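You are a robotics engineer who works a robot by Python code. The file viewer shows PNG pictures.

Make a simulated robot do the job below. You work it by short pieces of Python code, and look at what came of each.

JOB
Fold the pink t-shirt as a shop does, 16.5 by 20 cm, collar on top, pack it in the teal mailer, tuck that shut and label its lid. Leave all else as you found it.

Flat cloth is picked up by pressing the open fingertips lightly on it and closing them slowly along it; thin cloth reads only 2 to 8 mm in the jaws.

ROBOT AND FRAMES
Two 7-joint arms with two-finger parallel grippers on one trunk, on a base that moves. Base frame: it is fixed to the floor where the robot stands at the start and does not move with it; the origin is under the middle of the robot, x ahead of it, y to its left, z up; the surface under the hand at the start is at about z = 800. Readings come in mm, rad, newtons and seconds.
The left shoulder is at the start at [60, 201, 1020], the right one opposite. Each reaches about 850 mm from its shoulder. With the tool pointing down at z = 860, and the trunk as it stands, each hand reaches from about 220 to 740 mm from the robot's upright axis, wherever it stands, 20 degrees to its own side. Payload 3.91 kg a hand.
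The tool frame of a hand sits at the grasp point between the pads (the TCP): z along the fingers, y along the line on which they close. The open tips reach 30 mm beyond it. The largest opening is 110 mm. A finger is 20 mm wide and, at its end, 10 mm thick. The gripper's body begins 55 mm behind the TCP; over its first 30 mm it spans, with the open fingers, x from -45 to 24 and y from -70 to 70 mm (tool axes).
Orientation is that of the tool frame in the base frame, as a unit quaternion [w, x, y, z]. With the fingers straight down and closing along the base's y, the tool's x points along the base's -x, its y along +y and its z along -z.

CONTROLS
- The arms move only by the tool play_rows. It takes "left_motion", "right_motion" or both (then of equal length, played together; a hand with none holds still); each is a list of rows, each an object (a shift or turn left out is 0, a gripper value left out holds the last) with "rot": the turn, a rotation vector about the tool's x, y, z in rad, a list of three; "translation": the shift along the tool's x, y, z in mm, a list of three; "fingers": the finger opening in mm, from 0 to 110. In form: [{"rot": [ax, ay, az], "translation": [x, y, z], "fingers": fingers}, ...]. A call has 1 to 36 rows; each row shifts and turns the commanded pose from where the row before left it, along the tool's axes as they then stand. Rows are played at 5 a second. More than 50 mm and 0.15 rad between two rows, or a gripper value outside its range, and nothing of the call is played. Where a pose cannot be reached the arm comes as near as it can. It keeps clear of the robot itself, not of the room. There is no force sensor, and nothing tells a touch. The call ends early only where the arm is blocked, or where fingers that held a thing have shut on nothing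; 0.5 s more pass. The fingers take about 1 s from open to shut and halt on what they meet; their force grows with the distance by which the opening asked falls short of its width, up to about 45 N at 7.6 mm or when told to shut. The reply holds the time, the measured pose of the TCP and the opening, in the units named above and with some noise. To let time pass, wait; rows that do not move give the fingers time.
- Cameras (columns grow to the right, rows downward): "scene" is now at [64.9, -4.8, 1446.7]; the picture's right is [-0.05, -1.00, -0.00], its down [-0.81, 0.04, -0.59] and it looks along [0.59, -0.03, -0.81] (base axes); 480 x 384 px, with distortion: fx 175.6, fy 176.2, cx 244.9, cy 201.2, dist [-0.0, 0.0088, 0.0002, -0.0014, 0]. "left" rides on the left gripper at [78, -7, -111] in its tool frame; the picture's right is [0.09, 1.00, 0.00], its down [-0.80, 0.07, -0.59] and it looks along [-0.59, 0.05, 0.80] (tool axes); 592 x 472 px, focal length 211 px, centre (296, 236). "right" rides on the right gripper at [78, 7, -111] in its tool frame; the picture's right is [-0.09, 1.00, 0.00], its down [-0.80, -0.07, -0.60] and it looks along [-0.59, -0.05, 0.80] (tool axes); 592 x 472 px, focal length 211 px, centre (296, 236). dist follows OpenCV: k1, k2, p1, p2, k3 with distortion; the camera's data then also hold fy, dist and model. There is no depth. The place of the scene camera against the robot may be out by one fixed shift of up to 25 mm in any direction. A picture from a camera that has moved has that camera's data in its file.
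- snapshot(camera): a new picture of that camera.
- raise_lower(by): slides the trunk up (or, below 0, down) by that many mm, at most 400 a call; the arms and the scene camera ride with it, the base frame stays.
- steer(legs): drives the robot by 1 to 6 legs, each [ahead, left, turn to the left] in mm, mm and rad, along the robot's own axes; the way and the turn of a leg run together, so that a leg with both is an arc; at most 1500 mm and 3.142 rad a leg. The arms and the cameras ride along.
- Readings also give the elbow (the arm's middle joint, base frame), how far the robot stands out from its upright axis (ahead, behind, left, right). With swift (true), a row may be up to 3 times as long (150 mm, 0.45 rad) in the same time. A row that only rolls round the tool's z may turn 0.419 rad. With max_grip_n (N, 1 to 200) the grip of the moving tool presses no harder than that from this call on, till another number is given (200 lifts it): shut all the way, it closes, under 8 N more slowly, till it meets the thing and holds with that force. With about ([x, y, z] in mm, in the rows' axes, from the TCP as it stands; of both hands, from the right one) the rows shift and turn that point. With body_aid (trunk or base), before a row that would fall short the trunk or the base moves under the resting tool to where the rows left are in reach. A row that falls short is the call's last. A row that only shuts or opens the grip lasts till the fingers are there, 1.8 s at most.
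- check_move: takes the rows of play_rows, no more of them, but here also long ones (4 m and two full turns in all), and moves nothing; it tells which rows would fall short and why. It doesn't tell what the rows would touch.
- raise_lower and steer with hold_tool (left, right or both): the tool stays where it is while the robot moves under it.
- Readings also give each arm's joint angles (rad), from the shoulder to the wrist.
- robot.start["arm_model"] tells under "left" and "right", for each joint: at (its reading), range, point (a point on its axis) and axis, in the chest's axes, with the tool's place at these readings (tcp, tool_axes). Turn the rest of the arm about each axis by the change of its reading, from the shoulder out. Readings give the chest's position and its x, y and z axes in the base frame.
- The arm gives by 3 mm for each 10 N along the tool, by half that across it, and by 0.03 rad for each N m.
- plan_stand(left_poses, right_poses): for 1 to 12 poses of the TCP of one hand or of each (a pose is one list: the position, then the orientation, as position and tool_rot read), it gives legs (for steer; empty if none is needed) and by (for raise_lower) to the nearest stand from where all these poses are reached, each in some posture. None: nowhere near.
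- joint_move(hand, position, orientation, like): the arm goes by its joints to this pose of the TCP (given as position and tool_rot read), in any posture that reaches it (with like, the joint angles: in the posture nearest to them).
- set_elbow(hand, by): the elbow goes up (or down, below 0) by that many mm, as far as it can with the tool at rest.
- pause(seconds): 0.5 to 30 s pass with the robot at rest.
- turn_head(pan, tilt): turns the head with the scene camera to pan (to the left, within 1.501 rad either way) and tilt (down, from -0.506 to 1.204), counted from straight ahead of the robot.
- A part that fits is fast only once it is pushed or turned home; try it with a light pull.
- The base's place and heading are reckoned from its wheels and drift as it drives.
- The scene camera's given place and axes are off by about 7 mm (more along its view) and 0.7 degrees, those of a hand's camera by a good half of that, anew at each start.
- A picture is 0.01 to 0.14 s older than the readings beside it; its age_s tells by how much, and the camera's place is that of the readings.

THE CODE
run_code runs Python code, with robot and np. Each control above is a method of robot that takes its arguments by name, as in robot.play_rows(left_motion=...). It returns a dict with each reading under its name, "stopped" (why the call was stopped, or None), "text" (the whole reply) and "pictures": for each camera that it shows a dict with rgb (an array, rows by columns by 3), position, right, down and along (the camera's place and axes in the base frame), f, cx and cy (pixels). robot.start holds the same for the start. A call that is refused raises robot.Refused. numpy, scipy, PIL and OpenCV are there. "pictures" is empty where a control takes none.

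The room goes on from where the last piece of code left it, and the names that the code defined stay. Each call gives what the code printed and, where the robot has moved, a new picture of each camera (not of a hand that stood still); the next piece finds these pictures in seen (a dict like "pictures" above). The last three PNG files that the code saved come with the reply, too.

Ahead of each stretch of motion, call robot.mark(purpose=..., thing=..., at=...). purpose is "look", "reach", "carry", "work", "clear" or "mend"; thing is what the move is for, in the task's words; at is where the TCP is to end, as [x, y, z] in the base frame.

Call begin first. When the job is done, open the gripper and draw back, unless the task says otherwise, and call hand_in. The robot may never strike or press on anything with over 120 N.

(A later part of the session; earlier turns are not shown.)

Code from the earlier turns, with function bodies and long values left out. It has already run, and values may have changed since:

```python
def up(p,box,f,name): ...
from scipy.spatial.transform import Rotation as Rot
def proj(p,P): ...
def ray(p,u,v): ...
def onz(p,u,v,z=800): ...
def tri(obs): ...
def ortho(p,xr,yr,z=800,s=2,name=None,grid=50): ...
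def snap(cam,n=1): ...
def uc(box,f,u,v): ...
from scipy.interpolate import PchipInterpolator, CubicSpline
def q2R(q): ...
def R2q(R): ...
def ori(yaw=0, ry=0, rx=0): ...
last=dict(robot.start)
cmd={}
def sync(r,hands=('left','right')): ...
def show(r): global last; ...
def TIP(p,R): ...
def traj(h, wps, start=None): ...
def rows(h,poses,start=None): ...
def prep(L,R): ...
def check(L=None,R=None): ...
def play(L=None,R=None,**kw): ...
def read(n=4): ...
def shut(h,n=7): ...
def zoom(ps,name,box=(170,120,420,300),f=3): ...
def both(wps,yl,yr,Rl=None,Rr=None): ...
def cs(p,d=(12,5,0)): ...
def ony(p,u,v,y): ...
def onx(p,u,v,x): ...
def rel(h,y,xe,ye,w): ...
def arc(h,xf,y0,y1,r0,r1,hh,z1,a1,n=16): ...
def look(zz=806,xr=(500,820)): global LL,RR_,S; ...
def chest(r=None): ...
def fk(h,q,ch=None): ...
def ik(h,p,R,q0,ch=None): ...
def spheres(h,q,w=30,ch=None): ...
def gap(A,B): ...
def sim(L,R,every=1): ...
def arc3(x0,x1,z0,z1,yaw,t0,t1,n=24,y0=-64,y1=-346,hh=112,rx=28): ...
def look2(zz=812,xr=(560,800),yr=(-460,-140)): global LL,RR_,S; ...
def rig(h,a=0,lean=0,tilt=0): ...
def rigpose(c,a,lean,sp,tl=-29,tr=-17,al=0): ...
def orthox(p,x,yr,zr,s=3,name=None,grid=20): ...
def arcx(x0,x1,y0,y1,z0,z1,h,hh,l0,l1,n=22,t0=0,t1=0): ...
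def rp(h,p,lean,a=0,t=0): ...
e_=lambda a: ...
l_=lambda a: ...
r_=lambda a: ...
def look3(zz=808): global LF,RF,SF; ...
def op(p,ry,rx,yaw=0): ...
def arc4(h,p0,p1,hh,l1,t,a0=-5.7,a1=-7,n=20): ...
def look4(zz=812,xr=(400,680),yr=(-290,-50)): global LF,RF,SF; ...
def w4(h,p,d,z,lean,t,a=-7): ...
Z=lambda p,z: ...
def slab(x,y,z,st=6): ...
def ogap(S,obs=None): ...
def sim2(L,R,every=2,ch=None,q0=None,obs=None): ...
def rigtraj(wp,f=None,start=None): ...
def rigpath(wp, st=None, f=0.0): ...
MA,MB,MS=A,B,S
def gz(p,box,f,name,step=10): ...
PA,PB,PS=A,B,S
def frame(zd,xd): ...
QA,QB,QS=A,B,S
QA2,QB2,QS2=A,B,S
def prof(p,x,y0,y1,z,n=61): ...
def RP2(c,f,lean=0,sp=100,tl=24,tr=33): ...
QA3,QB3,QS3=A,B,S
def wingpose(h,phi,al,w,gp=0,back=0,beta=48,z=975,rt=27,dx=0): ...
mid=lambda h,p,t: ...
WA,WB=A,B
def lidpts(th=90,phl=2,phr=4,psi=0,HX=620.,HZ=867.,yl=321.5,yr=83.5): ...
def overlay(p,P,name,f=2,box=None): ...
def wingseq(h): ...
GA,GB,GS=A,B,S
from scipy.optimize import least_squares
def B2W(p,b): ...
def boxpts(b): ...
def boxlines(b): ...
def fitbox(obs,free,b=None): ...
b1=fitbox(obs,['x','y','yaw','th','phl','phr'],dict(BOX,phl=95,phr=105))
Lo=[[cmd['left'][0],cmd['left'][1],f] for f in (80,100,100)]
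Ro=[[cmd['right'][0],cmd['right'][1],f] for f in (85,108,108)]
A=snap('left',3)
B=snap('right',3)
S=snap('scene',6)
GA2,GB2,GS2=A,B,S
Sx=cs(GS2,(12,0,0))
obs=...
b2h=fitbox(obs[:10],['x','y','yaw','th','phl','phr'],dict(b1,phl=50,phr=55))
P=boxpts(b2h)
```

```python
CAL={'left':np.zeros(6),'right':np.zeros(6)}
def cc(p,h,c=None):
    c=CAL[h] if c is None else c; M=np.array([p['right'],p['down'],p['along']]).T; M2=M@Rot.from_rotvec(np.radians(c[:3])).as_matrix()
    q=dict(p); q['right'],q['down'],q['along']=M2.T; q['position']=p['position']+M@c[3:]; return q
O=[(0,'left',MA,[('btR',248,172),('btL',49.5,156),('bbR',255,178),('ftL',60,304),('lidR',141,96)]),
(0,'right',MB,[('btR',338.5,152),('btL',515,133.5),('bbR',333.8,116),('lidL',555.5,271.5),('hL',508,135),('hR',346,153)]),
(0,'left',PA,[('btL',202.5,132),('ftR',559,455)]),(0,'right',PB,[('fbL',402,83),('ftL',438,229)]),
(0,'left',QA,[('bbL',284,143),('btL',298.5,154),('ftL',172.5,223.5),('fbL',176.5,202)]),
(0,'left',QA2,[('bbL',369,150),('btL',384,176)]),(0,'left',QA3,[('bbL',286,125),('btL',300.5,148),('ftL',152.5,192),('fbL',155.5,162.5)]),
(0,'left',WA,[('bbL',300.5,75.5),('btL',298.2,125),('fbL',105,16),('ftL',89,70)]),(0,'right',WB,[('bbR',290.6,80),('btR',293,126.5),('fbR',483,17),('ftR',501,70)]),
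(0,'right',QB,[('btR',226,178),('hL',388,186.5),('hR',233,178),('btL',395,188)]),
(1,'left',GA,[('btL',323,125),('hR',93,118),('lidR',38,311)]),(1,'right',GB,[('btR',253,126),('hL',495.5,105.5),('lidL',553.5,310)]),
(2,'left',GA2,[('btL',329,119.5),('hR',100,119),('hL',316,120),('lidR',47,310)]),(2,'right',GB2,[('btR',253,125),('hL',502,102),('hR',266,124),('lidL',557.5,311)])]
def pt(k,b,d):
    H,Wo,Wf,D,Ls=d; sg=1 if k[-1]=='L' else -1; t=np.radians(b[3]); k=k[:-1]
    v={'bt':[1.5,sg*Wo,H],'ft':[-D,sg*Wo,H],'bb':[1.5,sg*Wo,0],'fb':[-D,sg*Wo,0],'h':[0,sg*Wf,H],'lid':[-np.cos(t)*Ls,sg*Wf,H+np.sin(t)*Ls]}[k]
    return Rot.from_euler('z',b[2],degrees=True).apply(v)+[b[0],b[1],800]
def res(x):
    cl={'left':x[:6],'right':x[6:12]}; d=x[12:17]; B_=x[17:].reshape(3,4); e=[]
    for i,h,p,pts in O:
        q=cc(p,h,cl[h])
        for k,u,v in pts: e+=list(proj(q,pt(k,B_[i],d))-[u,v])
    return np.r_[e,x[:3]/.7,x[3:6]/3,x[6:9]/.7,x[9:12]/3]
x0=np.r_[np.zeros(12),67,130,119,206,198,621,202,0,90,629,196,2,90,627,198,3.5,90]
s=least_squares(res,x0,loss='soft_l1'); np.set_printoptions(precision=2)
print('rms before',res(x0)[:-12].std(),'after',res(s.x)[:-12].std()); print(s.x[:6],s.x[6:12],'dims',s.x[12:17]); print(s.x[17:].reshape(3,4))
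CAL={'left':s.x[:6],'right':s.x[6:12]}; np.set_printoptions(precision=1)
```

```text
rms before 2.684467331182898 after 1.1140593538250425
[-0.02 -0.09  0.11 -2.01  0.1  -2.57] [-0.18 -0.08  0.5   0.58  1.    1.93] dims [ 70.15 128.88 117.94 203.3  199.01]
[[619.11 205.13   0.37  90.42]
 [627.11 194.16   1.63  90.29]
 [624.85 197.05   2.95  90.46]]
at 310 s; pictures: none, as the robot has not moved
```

```python
HZ,WO,WF,DD,LS=869.,129.,118.,203.3,199.
def B2W(p,b): return Rot.from_euler('z',b['yaw'],degrees=True).apply(p)+[b['x'],b['y'],HZ]
def axes(b):
    t=np.radians(b['th']); return np.array([-np.cos(t),0,np.sin(t)]),np.array([-np.sin(t),0,-np.cos(t)]),np.array([0,1.,0])
def boxpts(b):
    s,n,Y=axes(b); P={}
    for k,sg,ph in(('L',1,b['phl']),('R',-1,b['phr'])):
        P['bt'+k]=[1.5,sg*WO,0];P['ft'+k]=[-DD,sg*WO,0];P['fb'+k]=[-DD,sg*WO,800-HZ];P['bb'+k]=[1.5,sg*WO,800-HZ]
        P['h'+k]=Y*sg*WF; P['lid'+k]=Y*sg*WF+s*LS; P['wr'+k]=Y*sg*WF+s*191
        u=Y*sg*np.cos(np.radians(ph))+n*np.sin(np.radians(ph))
        for nm,a,c in[('w1',9,16),('w2',35,37),('wlo',85,57),('whi',178,57)]: P[nm+k]=Y*sg*WF+s*a+u*c
        f=s*np.cos(np.radians(b['psi']))+n*np.sin(np.radians(b['psi']))
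        P['f0'+k]=s*LS+Y*sg*114; P['f1'+k]=s*LS+Y*sg*112+f*48; P['f2'+k]=s*LS+Y*sg*98+f*62
    return {k:B2W(np.array(v,float),b) for k,v in P.items()}
def quad(a,b,c,d,st=7):
    n=int(max(np.linalg.norm(b-a),np.linalg.norm(c-d))/st)+2; m=int(max(np.linalg.norm(d-a),np.linalg.norm(c-b))/st)+2
    return np.concatenate([np.linspace(p,q,m) for p,q in zip(np.linspace(a,b,n),np.linspace(d,c,n))])
def boxobs(b):
    P=boxpts(b); g=lambda t:[P[k] for k in t.split()]; inn=Rot.from_euler('z',b['yaw'],degrees=True).apply([0,9,0])
    return {'lid':quad(*g('hR hL lidL lidR')),'flap':quad(*g('f0R f0L f2L f2R')),
     'lwing':np.r_[quad(*g('hL wrL whiL wloL'))],'rwing':quad(*g('hR wrR whiR wloR')),
     'front':quad(*g('ftR ftL fbL fbR')),'back':quad(*g('btR btL bbL bbR')),
     'lwall':np.r_[quad(*g('btL ftL fbL bbL')),np.linspace(P['btL'],P['ftL'],40)-inn],'rwall':np.r_[quad(*g('btR ftR fbR bbR')),np.linspace(P['btR'],P['ftR'],40)+inn]}
def pushpose(h,b,r,al,beta,w,sc=112.7,off=0):
    sg=1 if h=='right' else -1; ph=b['phr' if h=='right' else 'phl']; s,n,Y=axes(b); Yo=-sg*Y; pr=np.radians(ph)
    u=Yo*np.cos(pr)+n*np.sin(pr); no=Yo*np.sin(pr)-n*np.cos(pr); a,be=np.radians([al,beta])
    d=np.array([np.sin(a),sg*np.cos(a),0]); e=np.array([np.cos(a),-sg*np.sin(a),0]); Zv=np.array([0,0,1.])
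    phw=ph-sg*b['yaw']
    C=B2W(Yo*WF+s*sc+u*57+no*(1.5+off),b)+d*(57-r) if (al>phw and b['th']>85) else B2W(Yo*WF+s*sc+u*r+no*(1.5+off),b)
    zt=d*np.cos(be)-Zv*np.sin(be); upv=d*np.sin(be)+Zv*np.cos(be)
    return [C-upv*10-zt*30-e*w/2,frame(zt,[0,0,-1]),w]
bc=dict(x=624.85,y=197.05,yaw=2.95,th=90.4,phl=49.,phr=65.,psi=0.); RC_={}
for h,k in(('left','phl'),('right','phr')):
    f=lambda x:(pushpose(h,dict(bc,**{k:x[0]}),x[1],86,48,cmd[h][2])[0]-cmd[h][0])
    s_=least_squares(f,[bc[k],33]); bc[k]=s_.x[0]; RC_[h]=s_.x[1]; print(h,s_.x,f(s_.x))
def boxpath(b,keys,T):
    ks=list(keys[0].keys()); X=PchipInterpolator(T,np.array([[k[n] for n in ks] for k in keys]))(np.arange(1,T[-1]+1))
    return [dict(b,**dict(zip(ks,v))) for v in X]
def sim3(L,R,Bs,every=2,skip=()):
    q={h:last[h+'_joint angles'] for h in('left','right')}
    for i in range(len(L)):
        e={}
        for h,v in(('left',L[i]),('right',R[i])): q[h],e[h]=ik(h,v[0],v[1],q[h])
        if i%every==0 or i==len(L)-1:
            ob=boxobs(Bs[i]); A_=spheres('left',q['left'],L[i][2]);B_=spheres('right',q['right'],R[i][2])
            out=[]
            for S_ in(A_,B_):
                f=[s for s in S_ if s[2]=='finger']
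                out.append((ogap([s for s in S_ if s[2]!='finger'],ob),ogap(f[0::2],ob)[::2],ogap(f[1::2],ob)[::2]))
            print(i,gap(A_,B_),'L',out[0],'R',out[1],round(e['left'],2),round(e['right'],2),q['left'][4:].round(1),q['right'][4:].round(1))
keys=[dict(x=bc['x'],y=bc['y'],yaw=bc['yaw'],phl=bc['phl'],phr=bc['phr'],al=86.),dict(x=624,y=198,yaw=2.2,phl=62,phr=73,al=62.),dict(x=623,y=200,yaw=1.2,phl=82,phr=93,al=36.),dict(x=622,y=201,yaw=.5,phl=96,phr=108,al=12.)]
BsA=boxpath(bc,keys,[0,4,8,12])
LA_=[pushpose('left',b,RC_['left'],b['al'],48,100) for b in BsA]; RA_=[pushpose('right',b,RC_['right'],b['al'],48,108) for b in BsA]
sim3(LA_,RA_,BsA); c=check(LA_,RA_)
```

```text
left [48.5 32.6] [0.  0.  0.3]
right [63.4 39.2] [ 0.  -0.   0.4]
0 (59, 'finger', 'finger') L ((21, 'body', 'lwing'), (47, 'lid'), (-1, 'lwing')) R ((27, 'body', 'rwing'), (-1, 'rwing'), (51, 'lid')) 0.0 0.0 [-0.4  0.2  0.1] [-1.6  1.   1.4]
2 (59, 'finger', 'finger') L ((21, 'body', 'lwing'), (72, 'lid'), (-1, 'lwing')) R ((27, 'body', 'rwing'), (-2, 'rwing'), (78, 'lid')) 0.0 0.0 [-0.1  0.2 -0.4] [-1.6  0.8  1.2]
4 (75, 'finger', 'finger') L ((23, 'body', 'lwing'), (89, 'lwing'), (1, 'lwing')) R ((29, 'body', 'rwing'), (2, 'rwing'), (97, 'rwing')) 0.0 0.0 [ 0.2  0.4 -1. ] [-1.5  0.7  0.9]
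6 (100, 'finger', 'finger') L ((27, 'body', 'lwing'), (80, 'lwing'), (5, 'lwing')) R ((33, 'body', 'rwing'), (6, 'rwing'), (91, 'rwing')) 0.0 0.0 [ 0.3  0.6 -1.3] [-1.3  0.6  0.5]
8 (132, 'finger', 'finger') L ((32, 'body', 'lwing'), (75, 'lwing'), (7, 'lwing')) R ((39, 'body', 'rwing'), (7, 'rwing'), (87, 'rwing')) 0.0 0.0 [ 0.3  0.8 -1.5] [-1.1  0.7  0.1]
10 (167, 'finger', 'finger') L ((39, 'body', 'lwing'), (73, 'lwing'), (7, 'lwing')) R ((43, 'body', 'rwing'), (6, 'rwing'), (87, 'rwing')) 0.0 0.0 [ 0.2  1.  -1.6] [-1.   0.9 -0.3]
11 (186, 'finger', 'finger') L ((42, 'body', 'lwing'), (73, 'lwing'), (6, 'lwing')) R ((42, 'body', 'rwing'), (5, 'rwing'), (88, 'rwing')) 0.0 0.0 [ 0.2  1.1 -1.7] [-0.9  0.9 -0.4]
left 12 rows; max step 6.6 0.115
right 12 rows; max step 7.0 0.115
every row is in reach
at 310 s; pictures: scene
```

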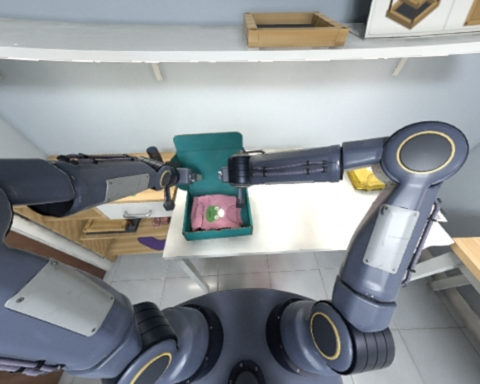

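```python
robot.mark(purpose='work',thing='teal mailer',at=[float(v) for v in LA_[-1][0]])
r=play(LA_,RA_); bA=BsA[-1]
def look3(b,box=(150,110,290,260)):
    global A,B,S
    A=cc(snap('left',3),'left'); B=cc(snap('right',3),'right'); S=cs(snap('scene',6),(12,5,0))
    overlay(A,boxlines(b),'a.png',2); overlay(B,boxlines(b),'b.png',2); overlay(S,boxlines(b),'c.png',6,box)
look3(bA)
```

```text
t 312.5 stopped None base [47.7, 98.3, 0.002] chest z 1019.9
  left [533.5 334.6 997.8] err [-1.1  1.3  0.3] [ 0. -0.  0.] w 100.0 elb [220.0, 483.0, 1282.0] q [0.621, 0.422, 0.466, 1.62, 0.236, 1.086, -1.696]
  right [525.8  78.3 998.8] err [-1.6  0.6  1.2] [ 0.  0. -0.] w 108.0 elb [336.0, -325.0, 1136.0] q [0.648, 0.99, 1.41, 1.784, -0.937, 0.929, -0.407]
   ["left joints allow a turn about the tool's z of: [2.269, -5.061]", "right joints allow a turn about the tool's z of: [4.712, -2.793]"]
at 313 s; pictures: scene, right, left, a.png, b.png, c.png
```

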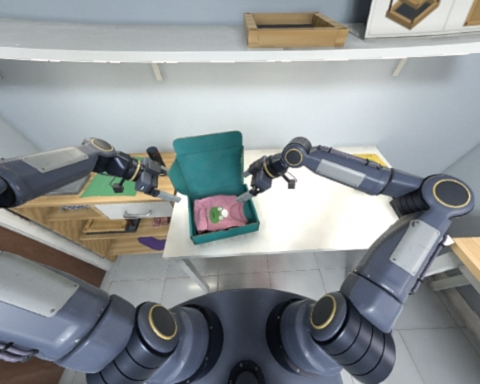

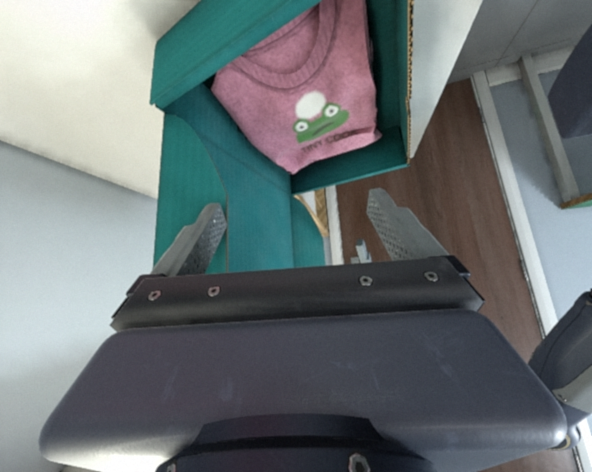

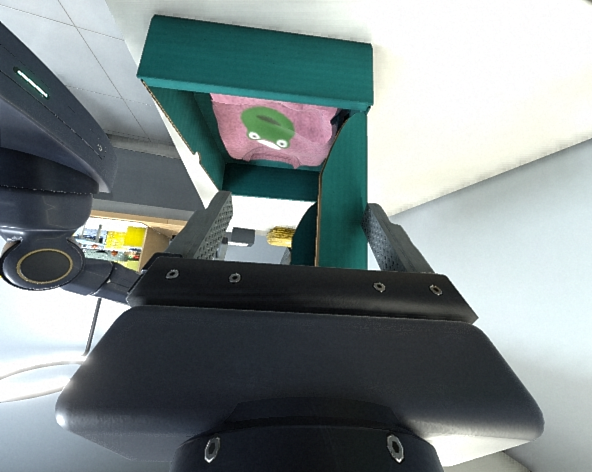

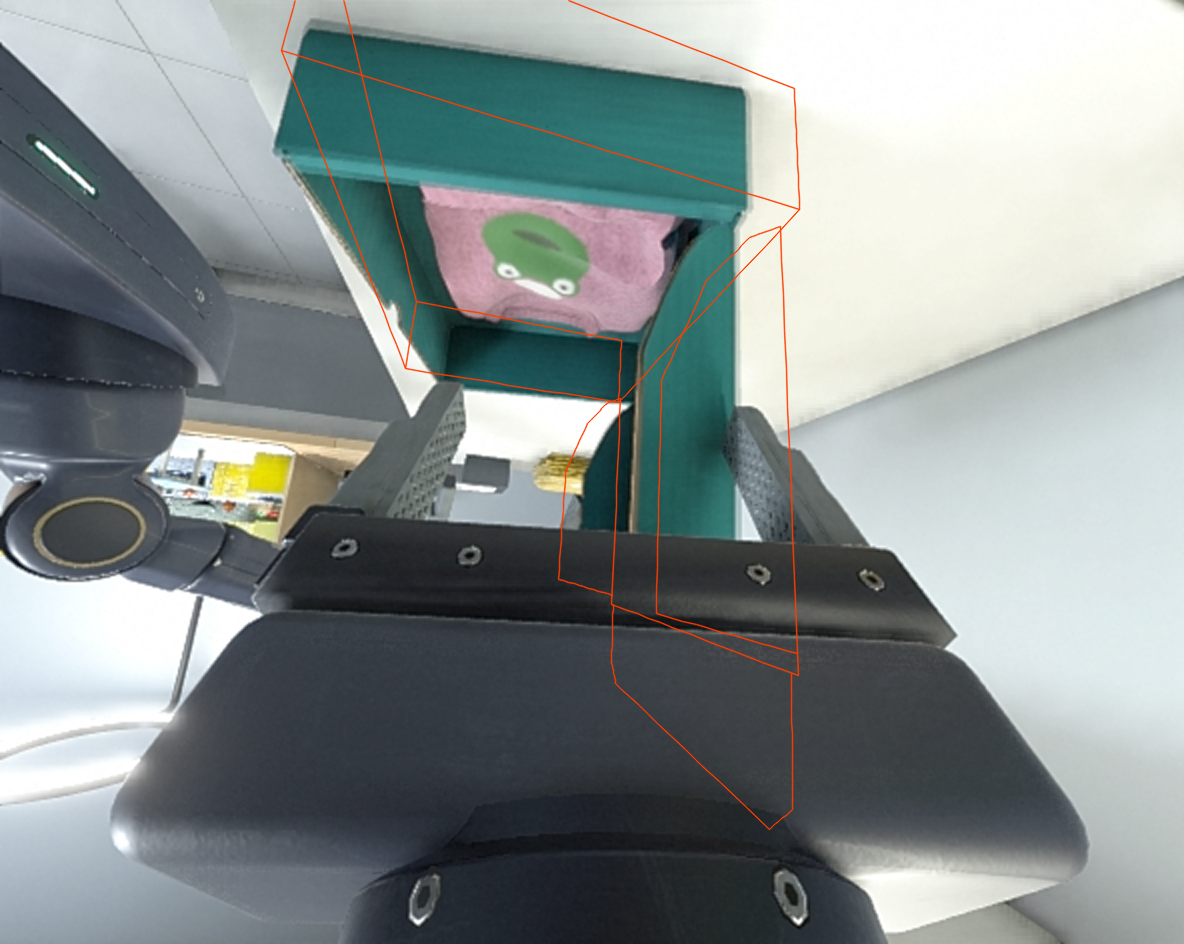

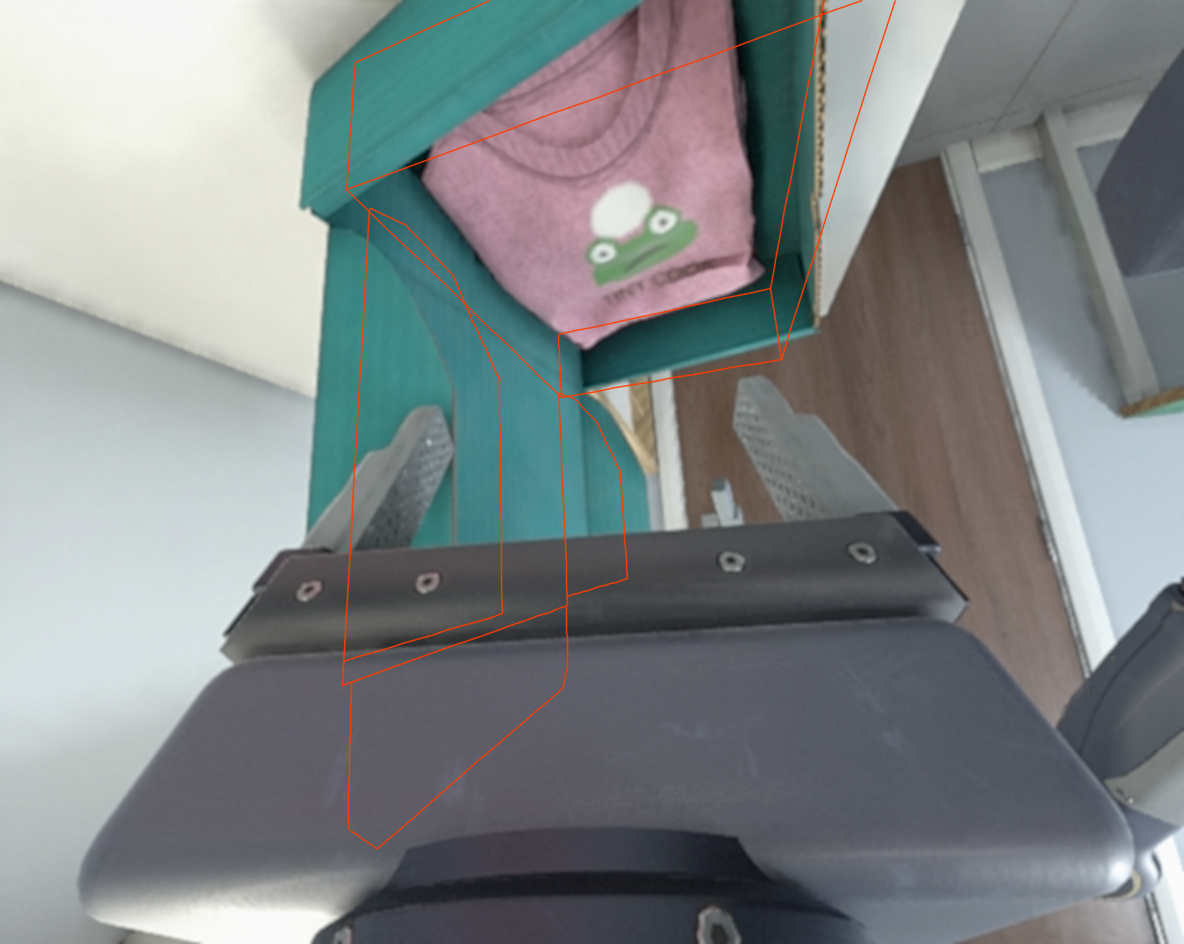

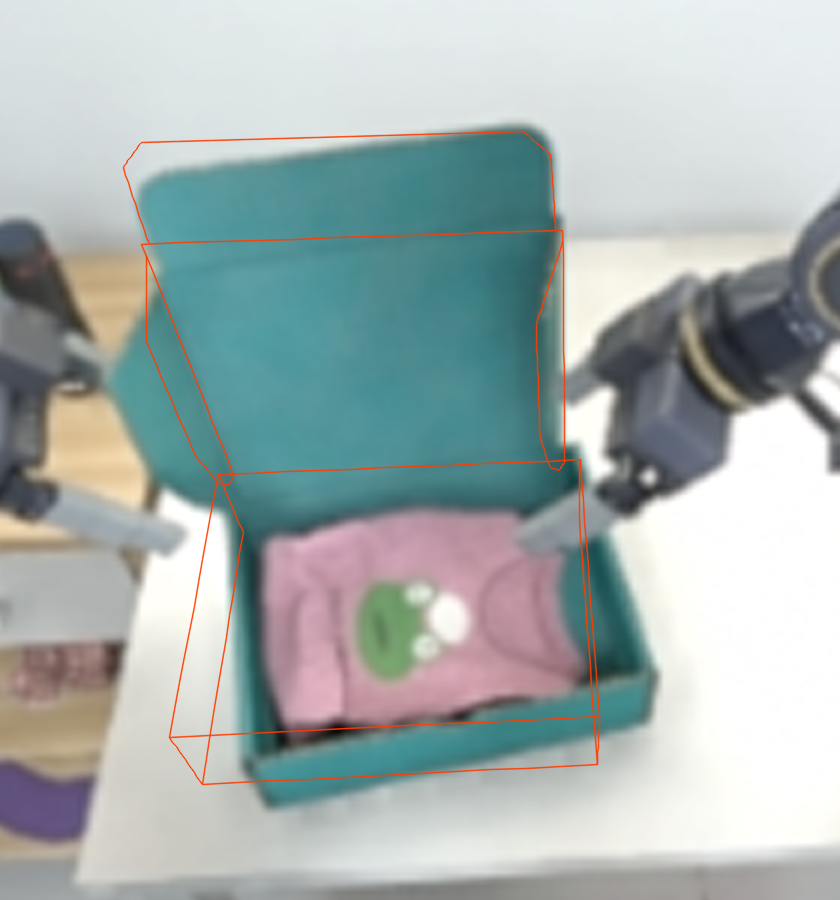

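```python
KA,KB,KS=A,B,S
gz(KA,(120,0,440,290),4,'a.png',20); gz(KB,(130,0,450,290),4,'b.png',20); gz(KS,(150,120,280,255),8,'c.png',10)
```

```text
at 313 s; pictures: a.png, b.png, c.png
```

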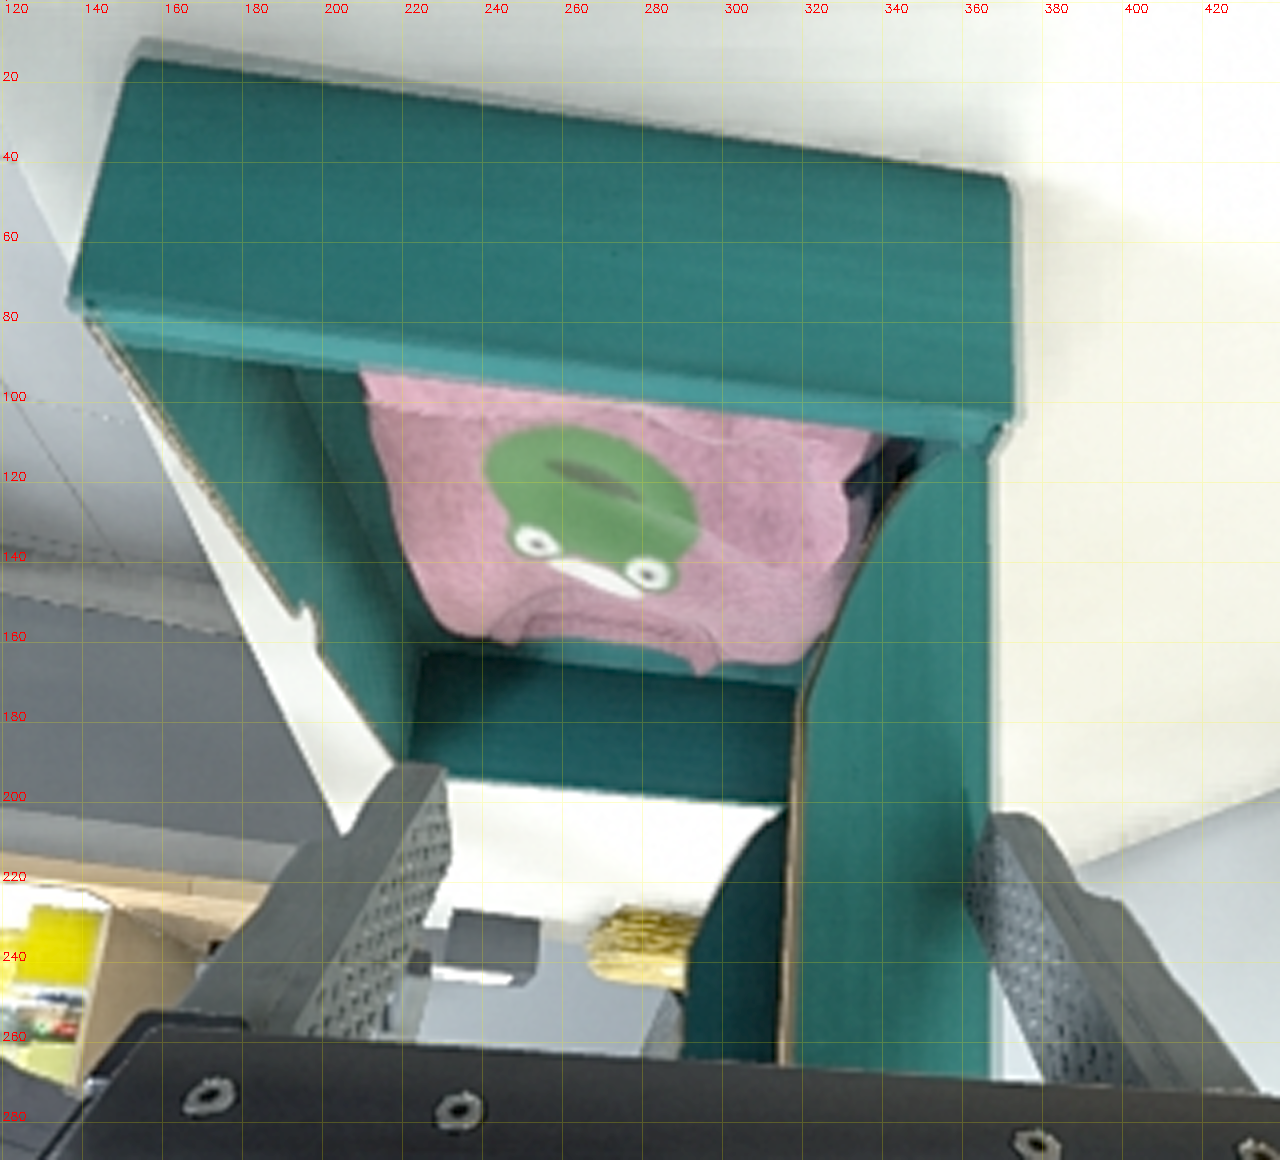

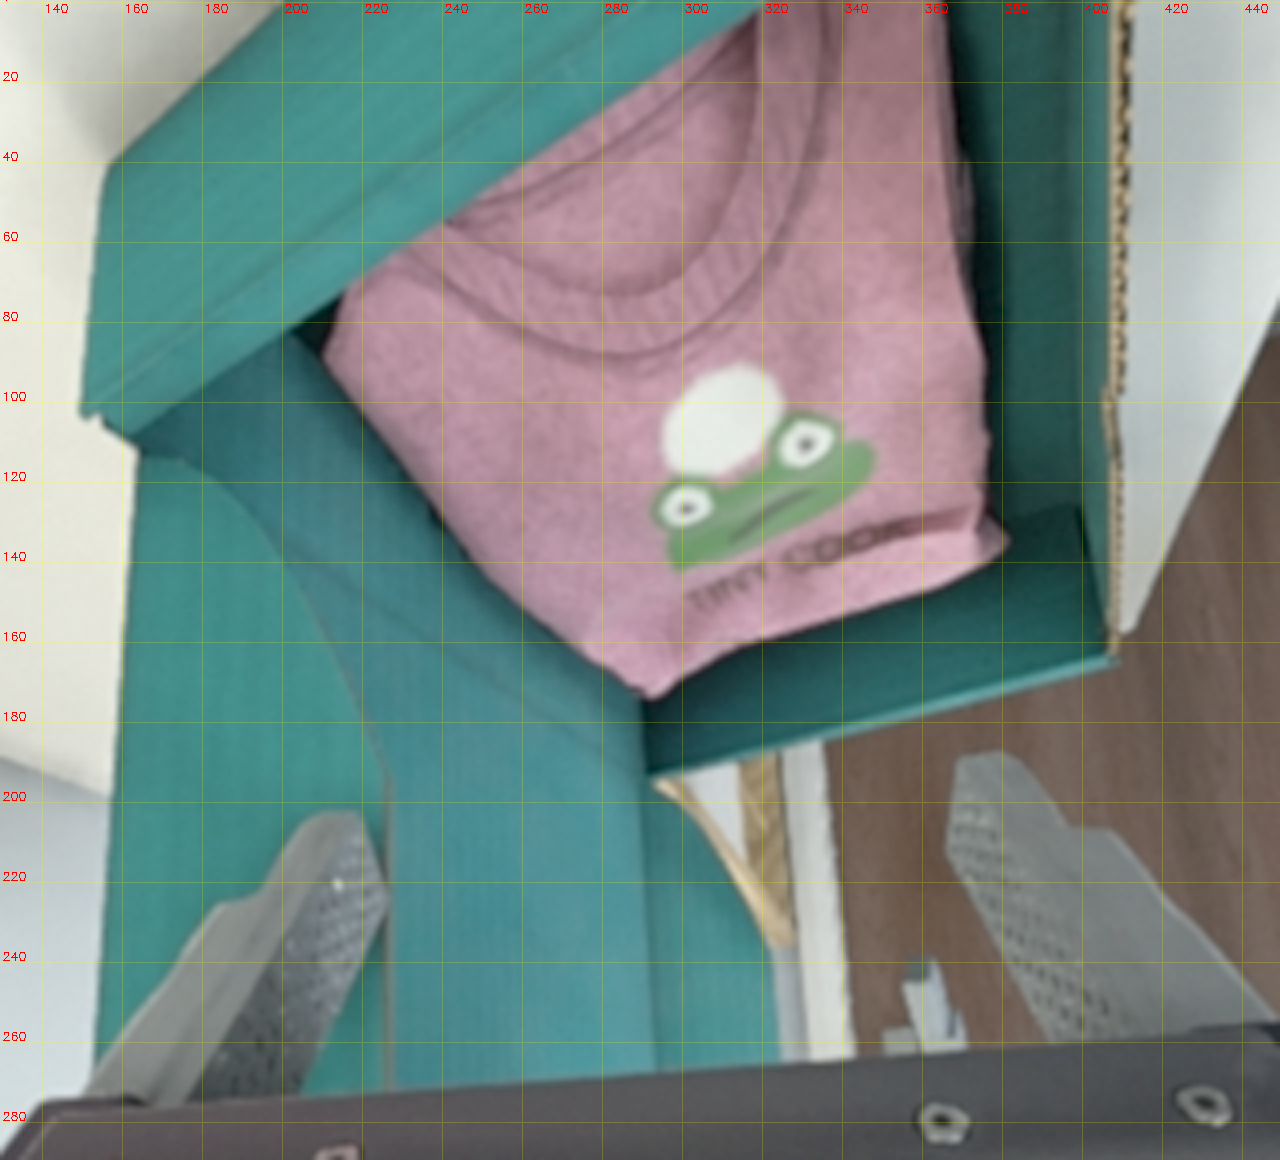

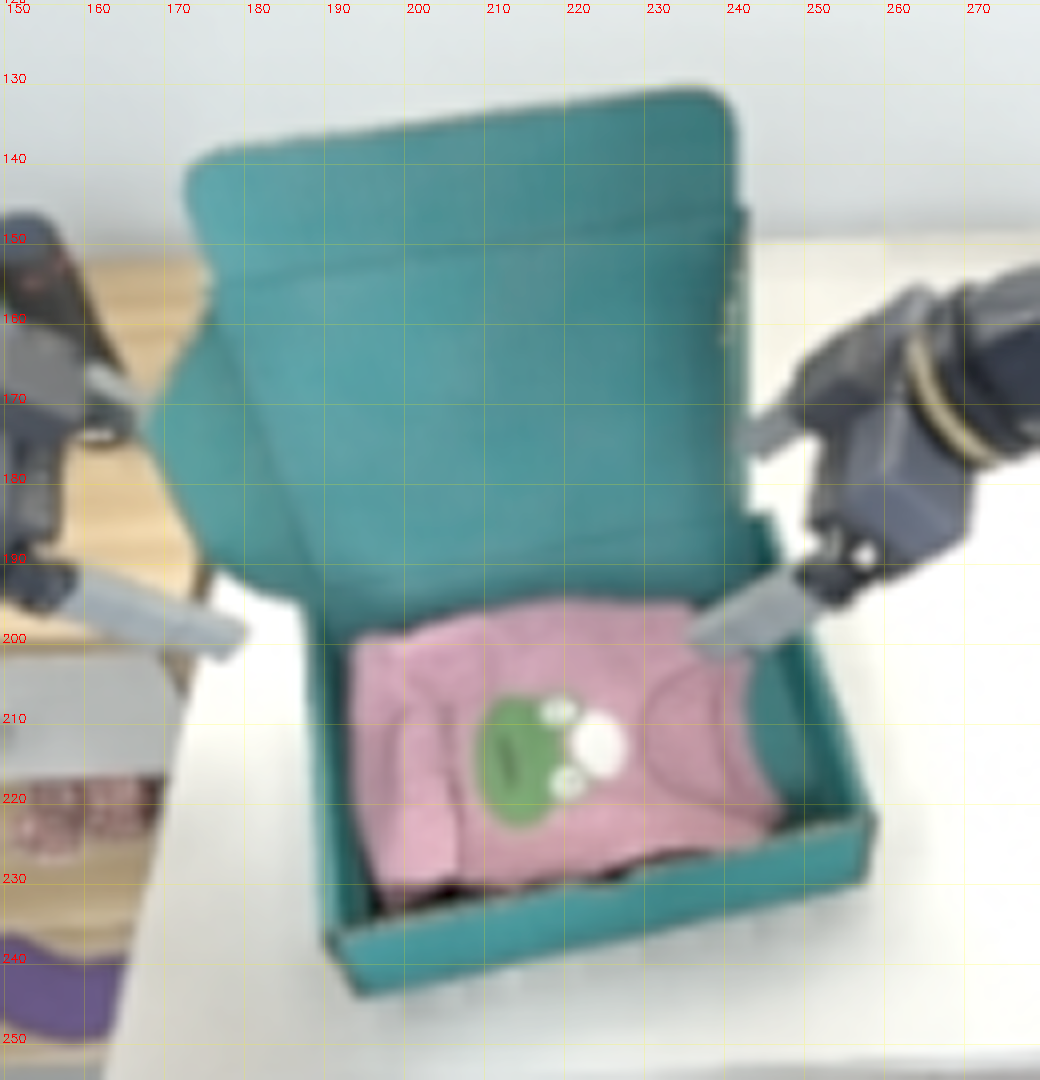

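```python
KA2=cc(snap('left',1),'left'); KB2=cc(snap('right',1),'right')
obs=[(KA,'fbL',154,14,1),(KA,'ftL',137,76,1),(KA,'bbL',371.5,44,1),(KA,'btL',372,104,1),(KA,'wloL',319.5,176,1),(KA,'wloR',291,240,1),(KA,'ftR',218,193,.5),
(KB,'bbR',156,41,1),(KB,'btR',150,103.5,1),(KB,'hR',164,112,1),(KB,'wloR',227,195,1),(KB,'ftL',408,165,1),(KB,'wloL',324,237,1),(KB,'hL',291,193,1),
(KS,'ftL',190,237,1),(KS,'ftR',259.3,221.5,1),(KS,'lidR',243,145.5,1)]
bK=fitbox(obs,['x','y','yaw','th','phl','phr'],dict(bc,yaw=11,phl=60,phr=100))
P=boxpts(bK)
for h,k in(('left','L'),('right','R')):
    p,R_,w=cmd[h]; so=1 if h=='left' else -1; C=p+R_.apply([-10,so*w/2,30]); print(h,'C',C,'fold',P['h'+k],'edge',P['wlo'+k],'r',np.linalg.norm((C-P['h'+k])[:2]))
overlay(KA2,boxlines(bK),'a.png',2); overlay(KB2,boxlines(bK),'b.png',2)
```

```text
{'x': 622.7, 'y': 197.6, 'yaw': 11.4, 'th': 90.3, 'phl': 58.3, 'phr': 119.7, 'psi': 0.0}
fbL(-2.0,-1.3) ftL(-0.9,-0.6) bbL(0.2,-2.6) btL(0.7,-1.8) wloL(-1.1,-1.8) wloR(3.7,-2.9) ftR(1.3,0.7) bbR(-1.0,-1.1) btR(-0.6,-1.5) hR(-0.9,-2.3) wloR(-2.2,-1.3) ftL(0.5,-0.9) wloL(-2.2,-1.2) hL(-2.4,0.2) ftL(-0.5,0.0) ftR(0.1,-0.1) lidR(0.3,-1.8)
left C [589.2 316.8 981.9] fold [599.3 313.3 869. ] edge [546.3 333.1 954.3] r 10.64322208140368
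right C [585.9  93.4 982. ] fold [646.1  82.  869. ] edge [592.4  99.9 954.3] r 61.18093665880988
at 313 s; pictures: a.png, b.png
```

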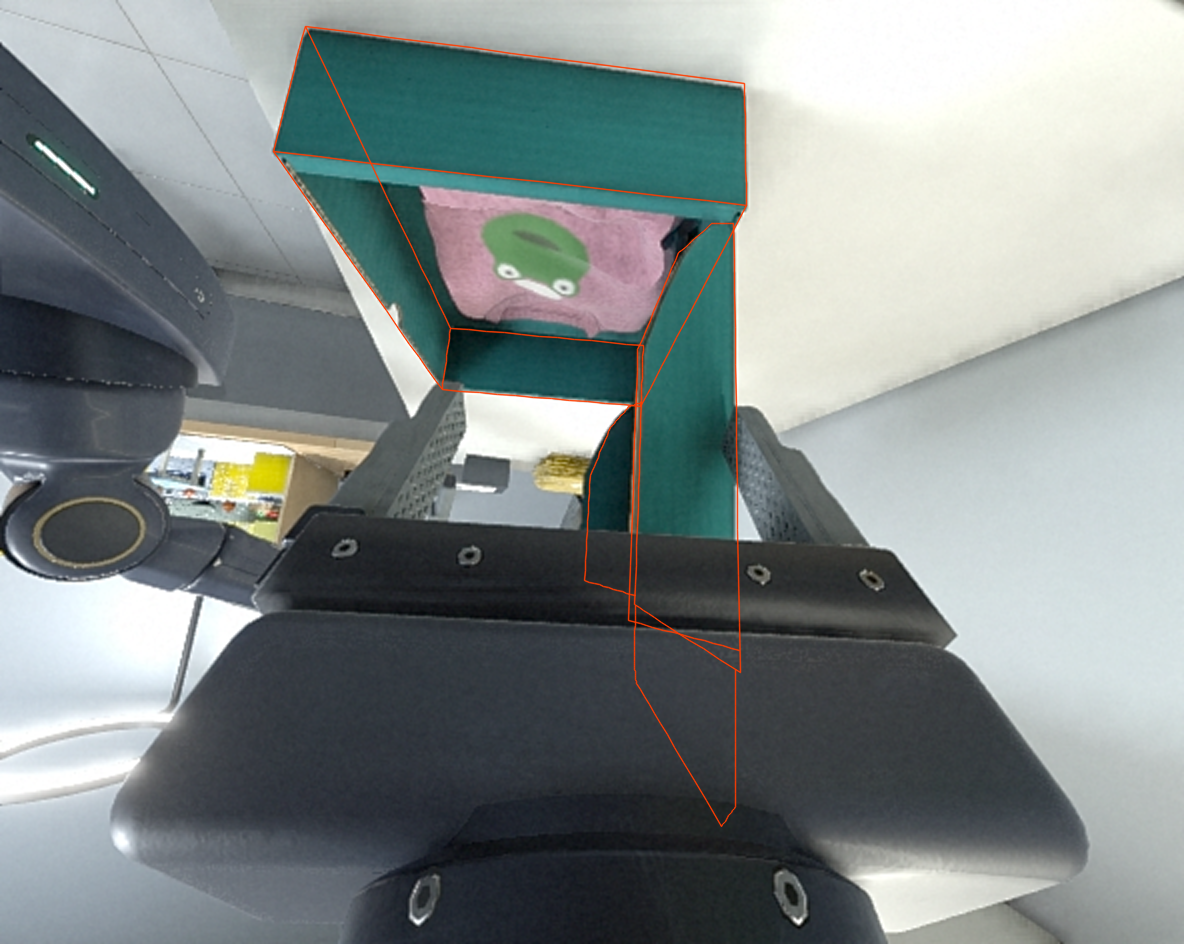

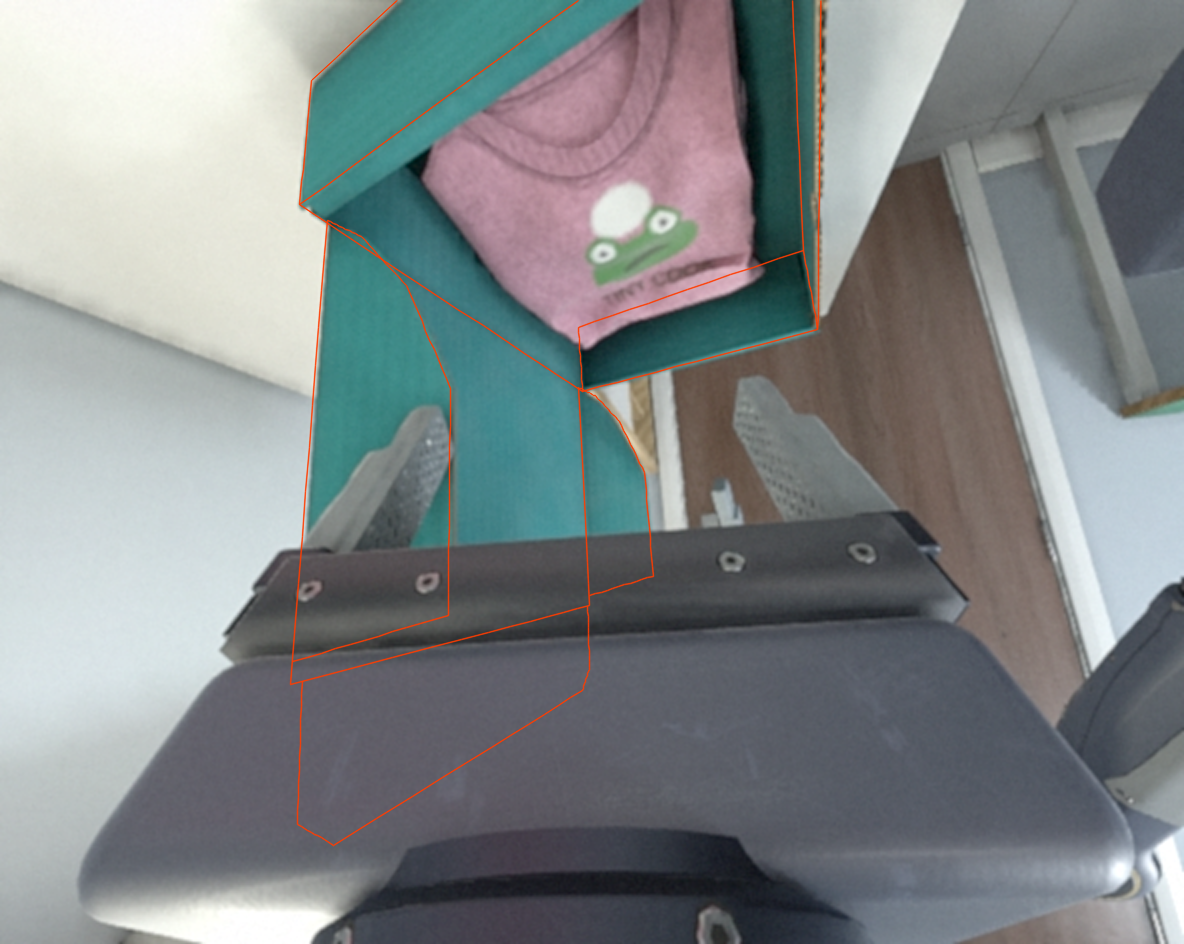

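```python
def back_off(h,dist,up=0,w=None,n=6):
    p,R_,f=cmd[h]; z=R_.apply([0,0,1]); d=np.array([z[0],z[1],0]); d/=np.linalg.norm(d)
    return traj(h,[(n//2,p-d*dist*.35,R_,f),(n-n//2,p-d*dist+[0,0,up],R_,w or f)])
Lr=back_off('left',70,30,60,8); Rr=back_off('right',85,30,60,8)
robot.mark(purpose='mend',thing='teal mailer',at=[float(v) for v in Lr[-1][0]])
r=play(Lr,Rr)
look3(dict(bK,phl=30,phr=40))
```

```text
t 315.3 stopped None base [47.7, 98.3, 0.002] chest z 1019.4
  left [ 519.4  402.3 1027.5] err [-0.7  0.5 -0. ] [ 0. -0. -0.] w 60.2 elb [200.0, 488.0, 1286.0] q [0.733, 0.379, 0.443, 1.497, 0.248, 1.295, -1.777]
  right [ 509.    -4.3 1027.1] err [-0.7  1.1 -0.5] [ 0. -0. -0.] w 60.0 elb [278.0, -373.0, 1129.0] q [0.916, 0.951, 1.613, 1.806, -0.824, 1.091, -0.553]
   ["left joints allow a turn about the tool's z of: [2.269, -5.061]", "right joints allow a turn about the tool's z of: [4.363, -2.618]"]
at 315 s; pictures: scene, right, left, a.png, b.png, c.png
```

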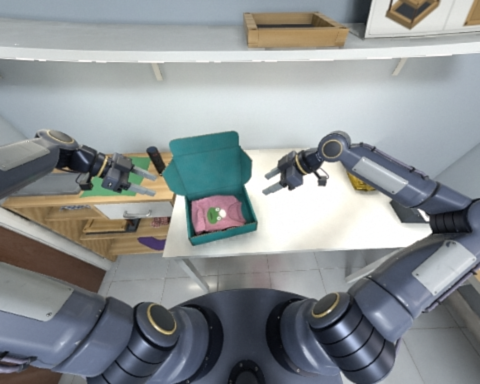

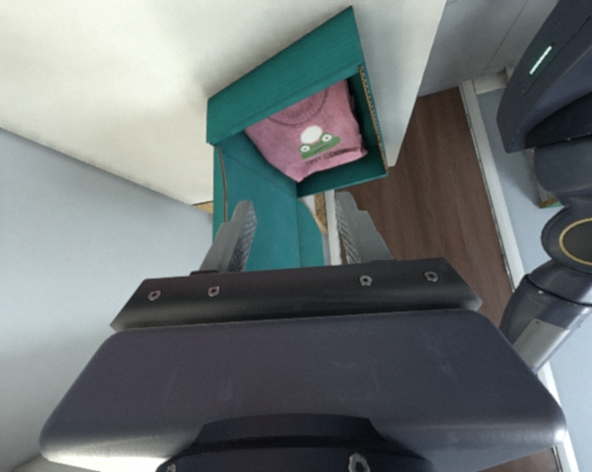

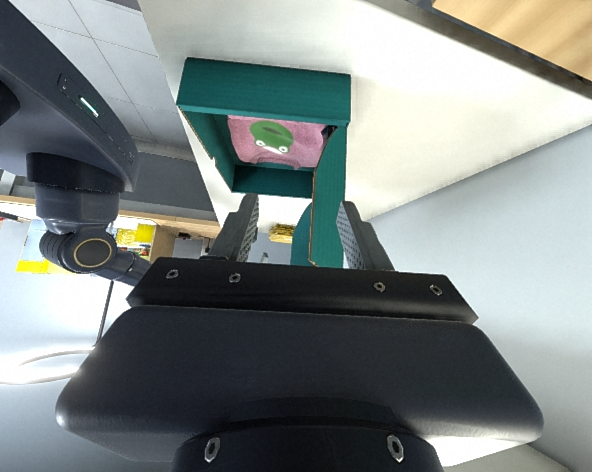

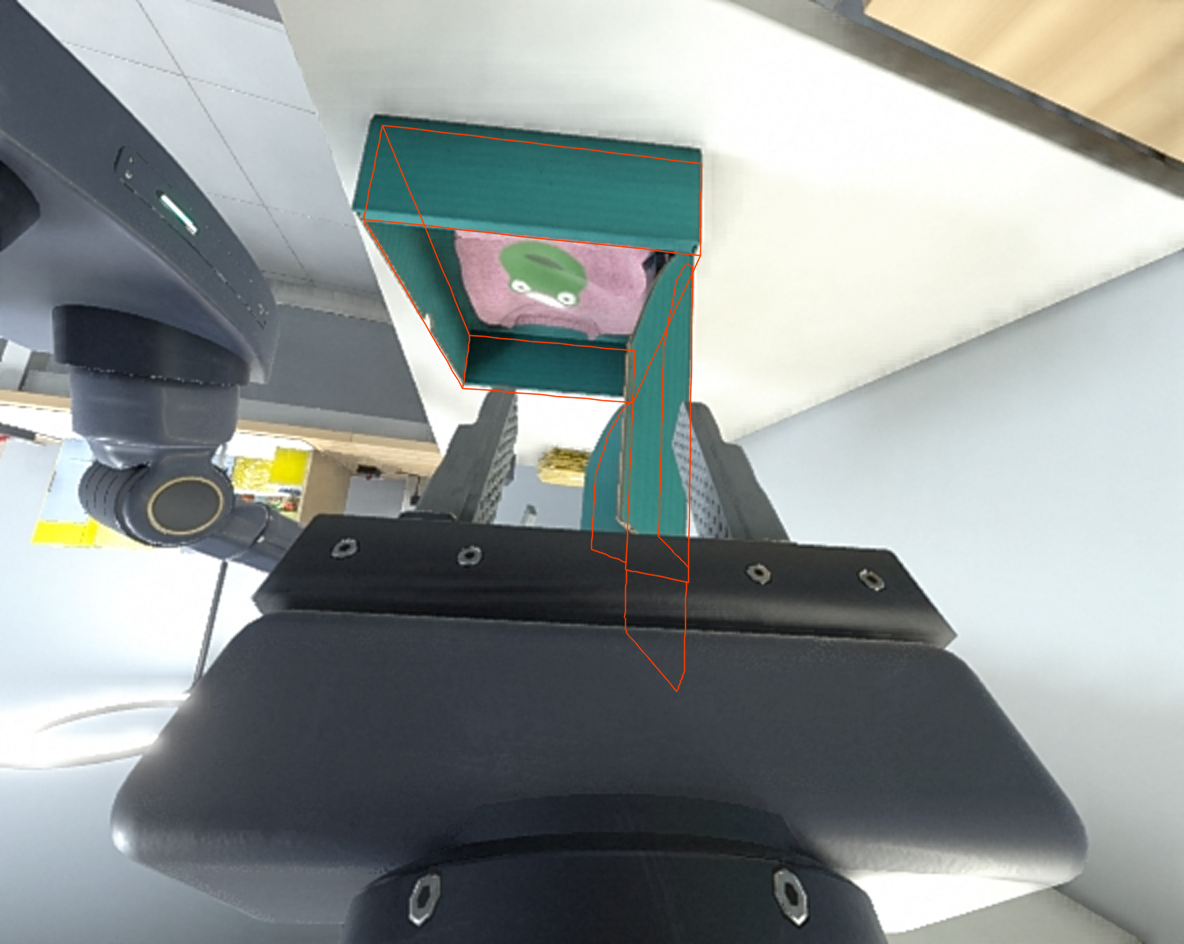

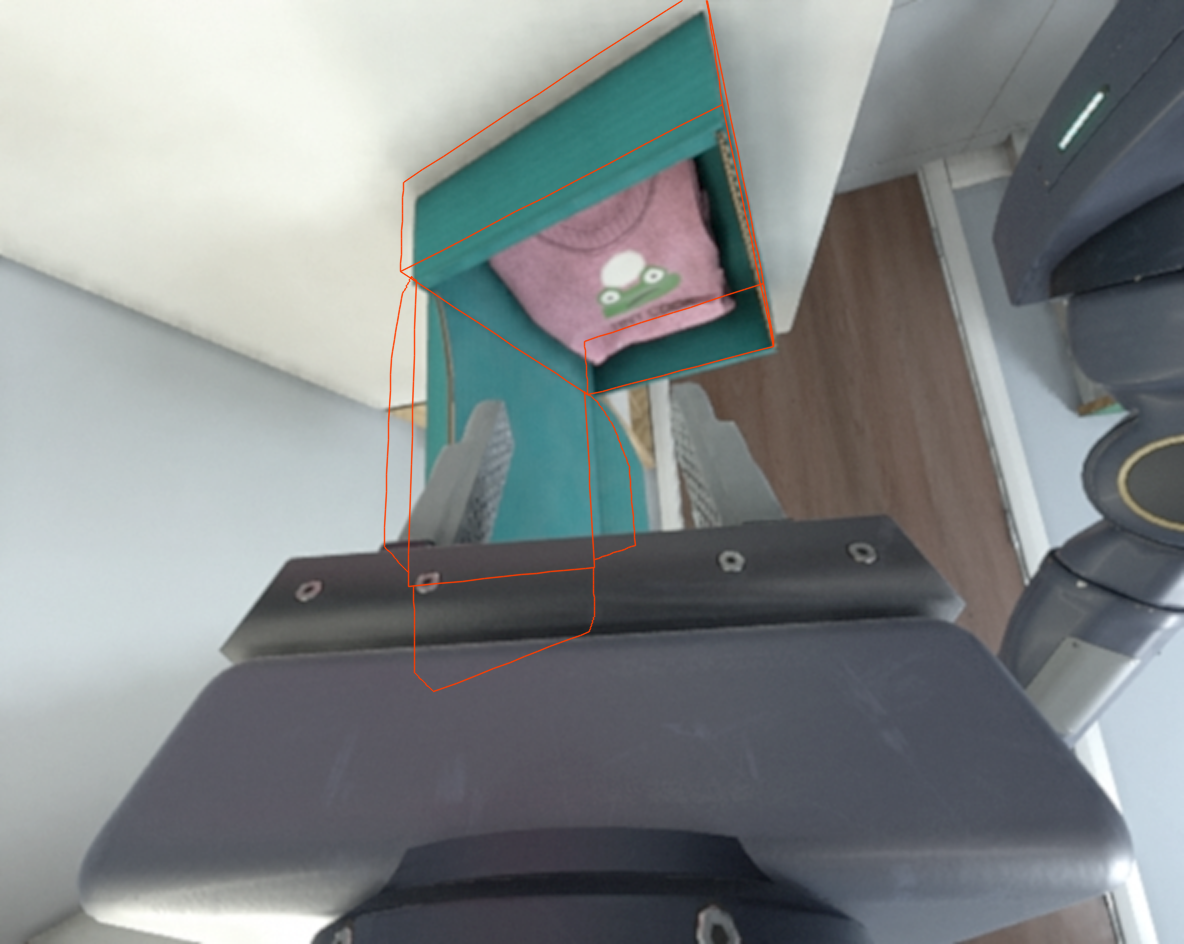

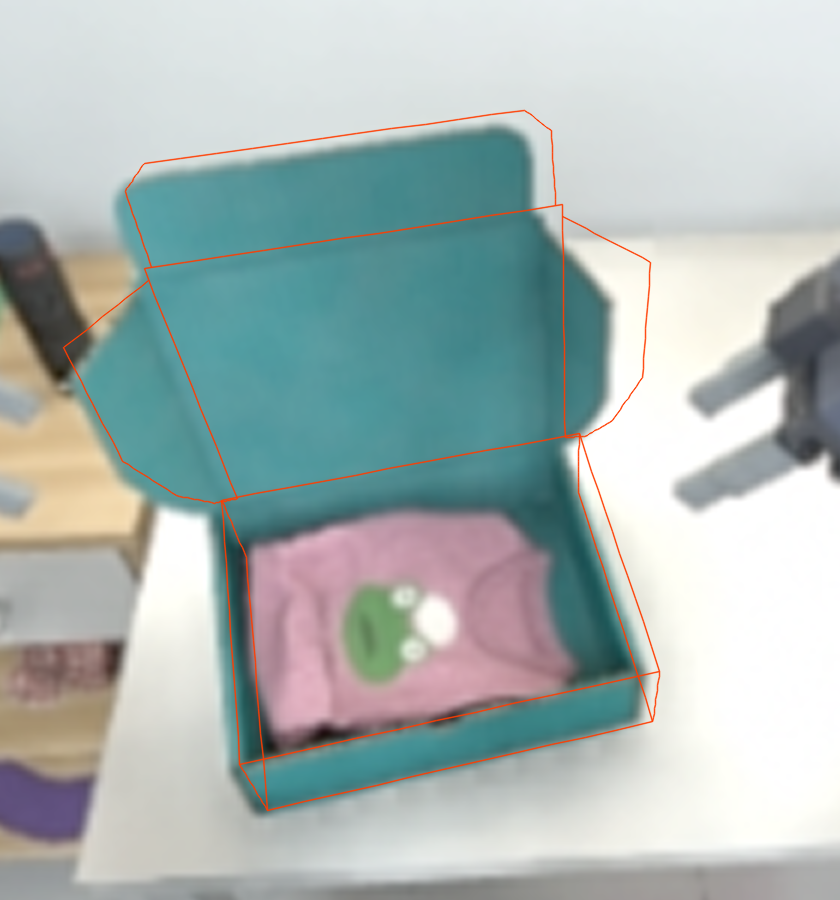

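```python
NA,NB,NS=A,B,S
gz(NA,(165,45,365,275),5,'a.png',20); gz(NB,(195,0,400,275),4,'b.png',20); gz(NS,(150,120,280,255),8,'c.png',10)
```

```text
at 315 s; pictures: a.png, b.png, c.png
```

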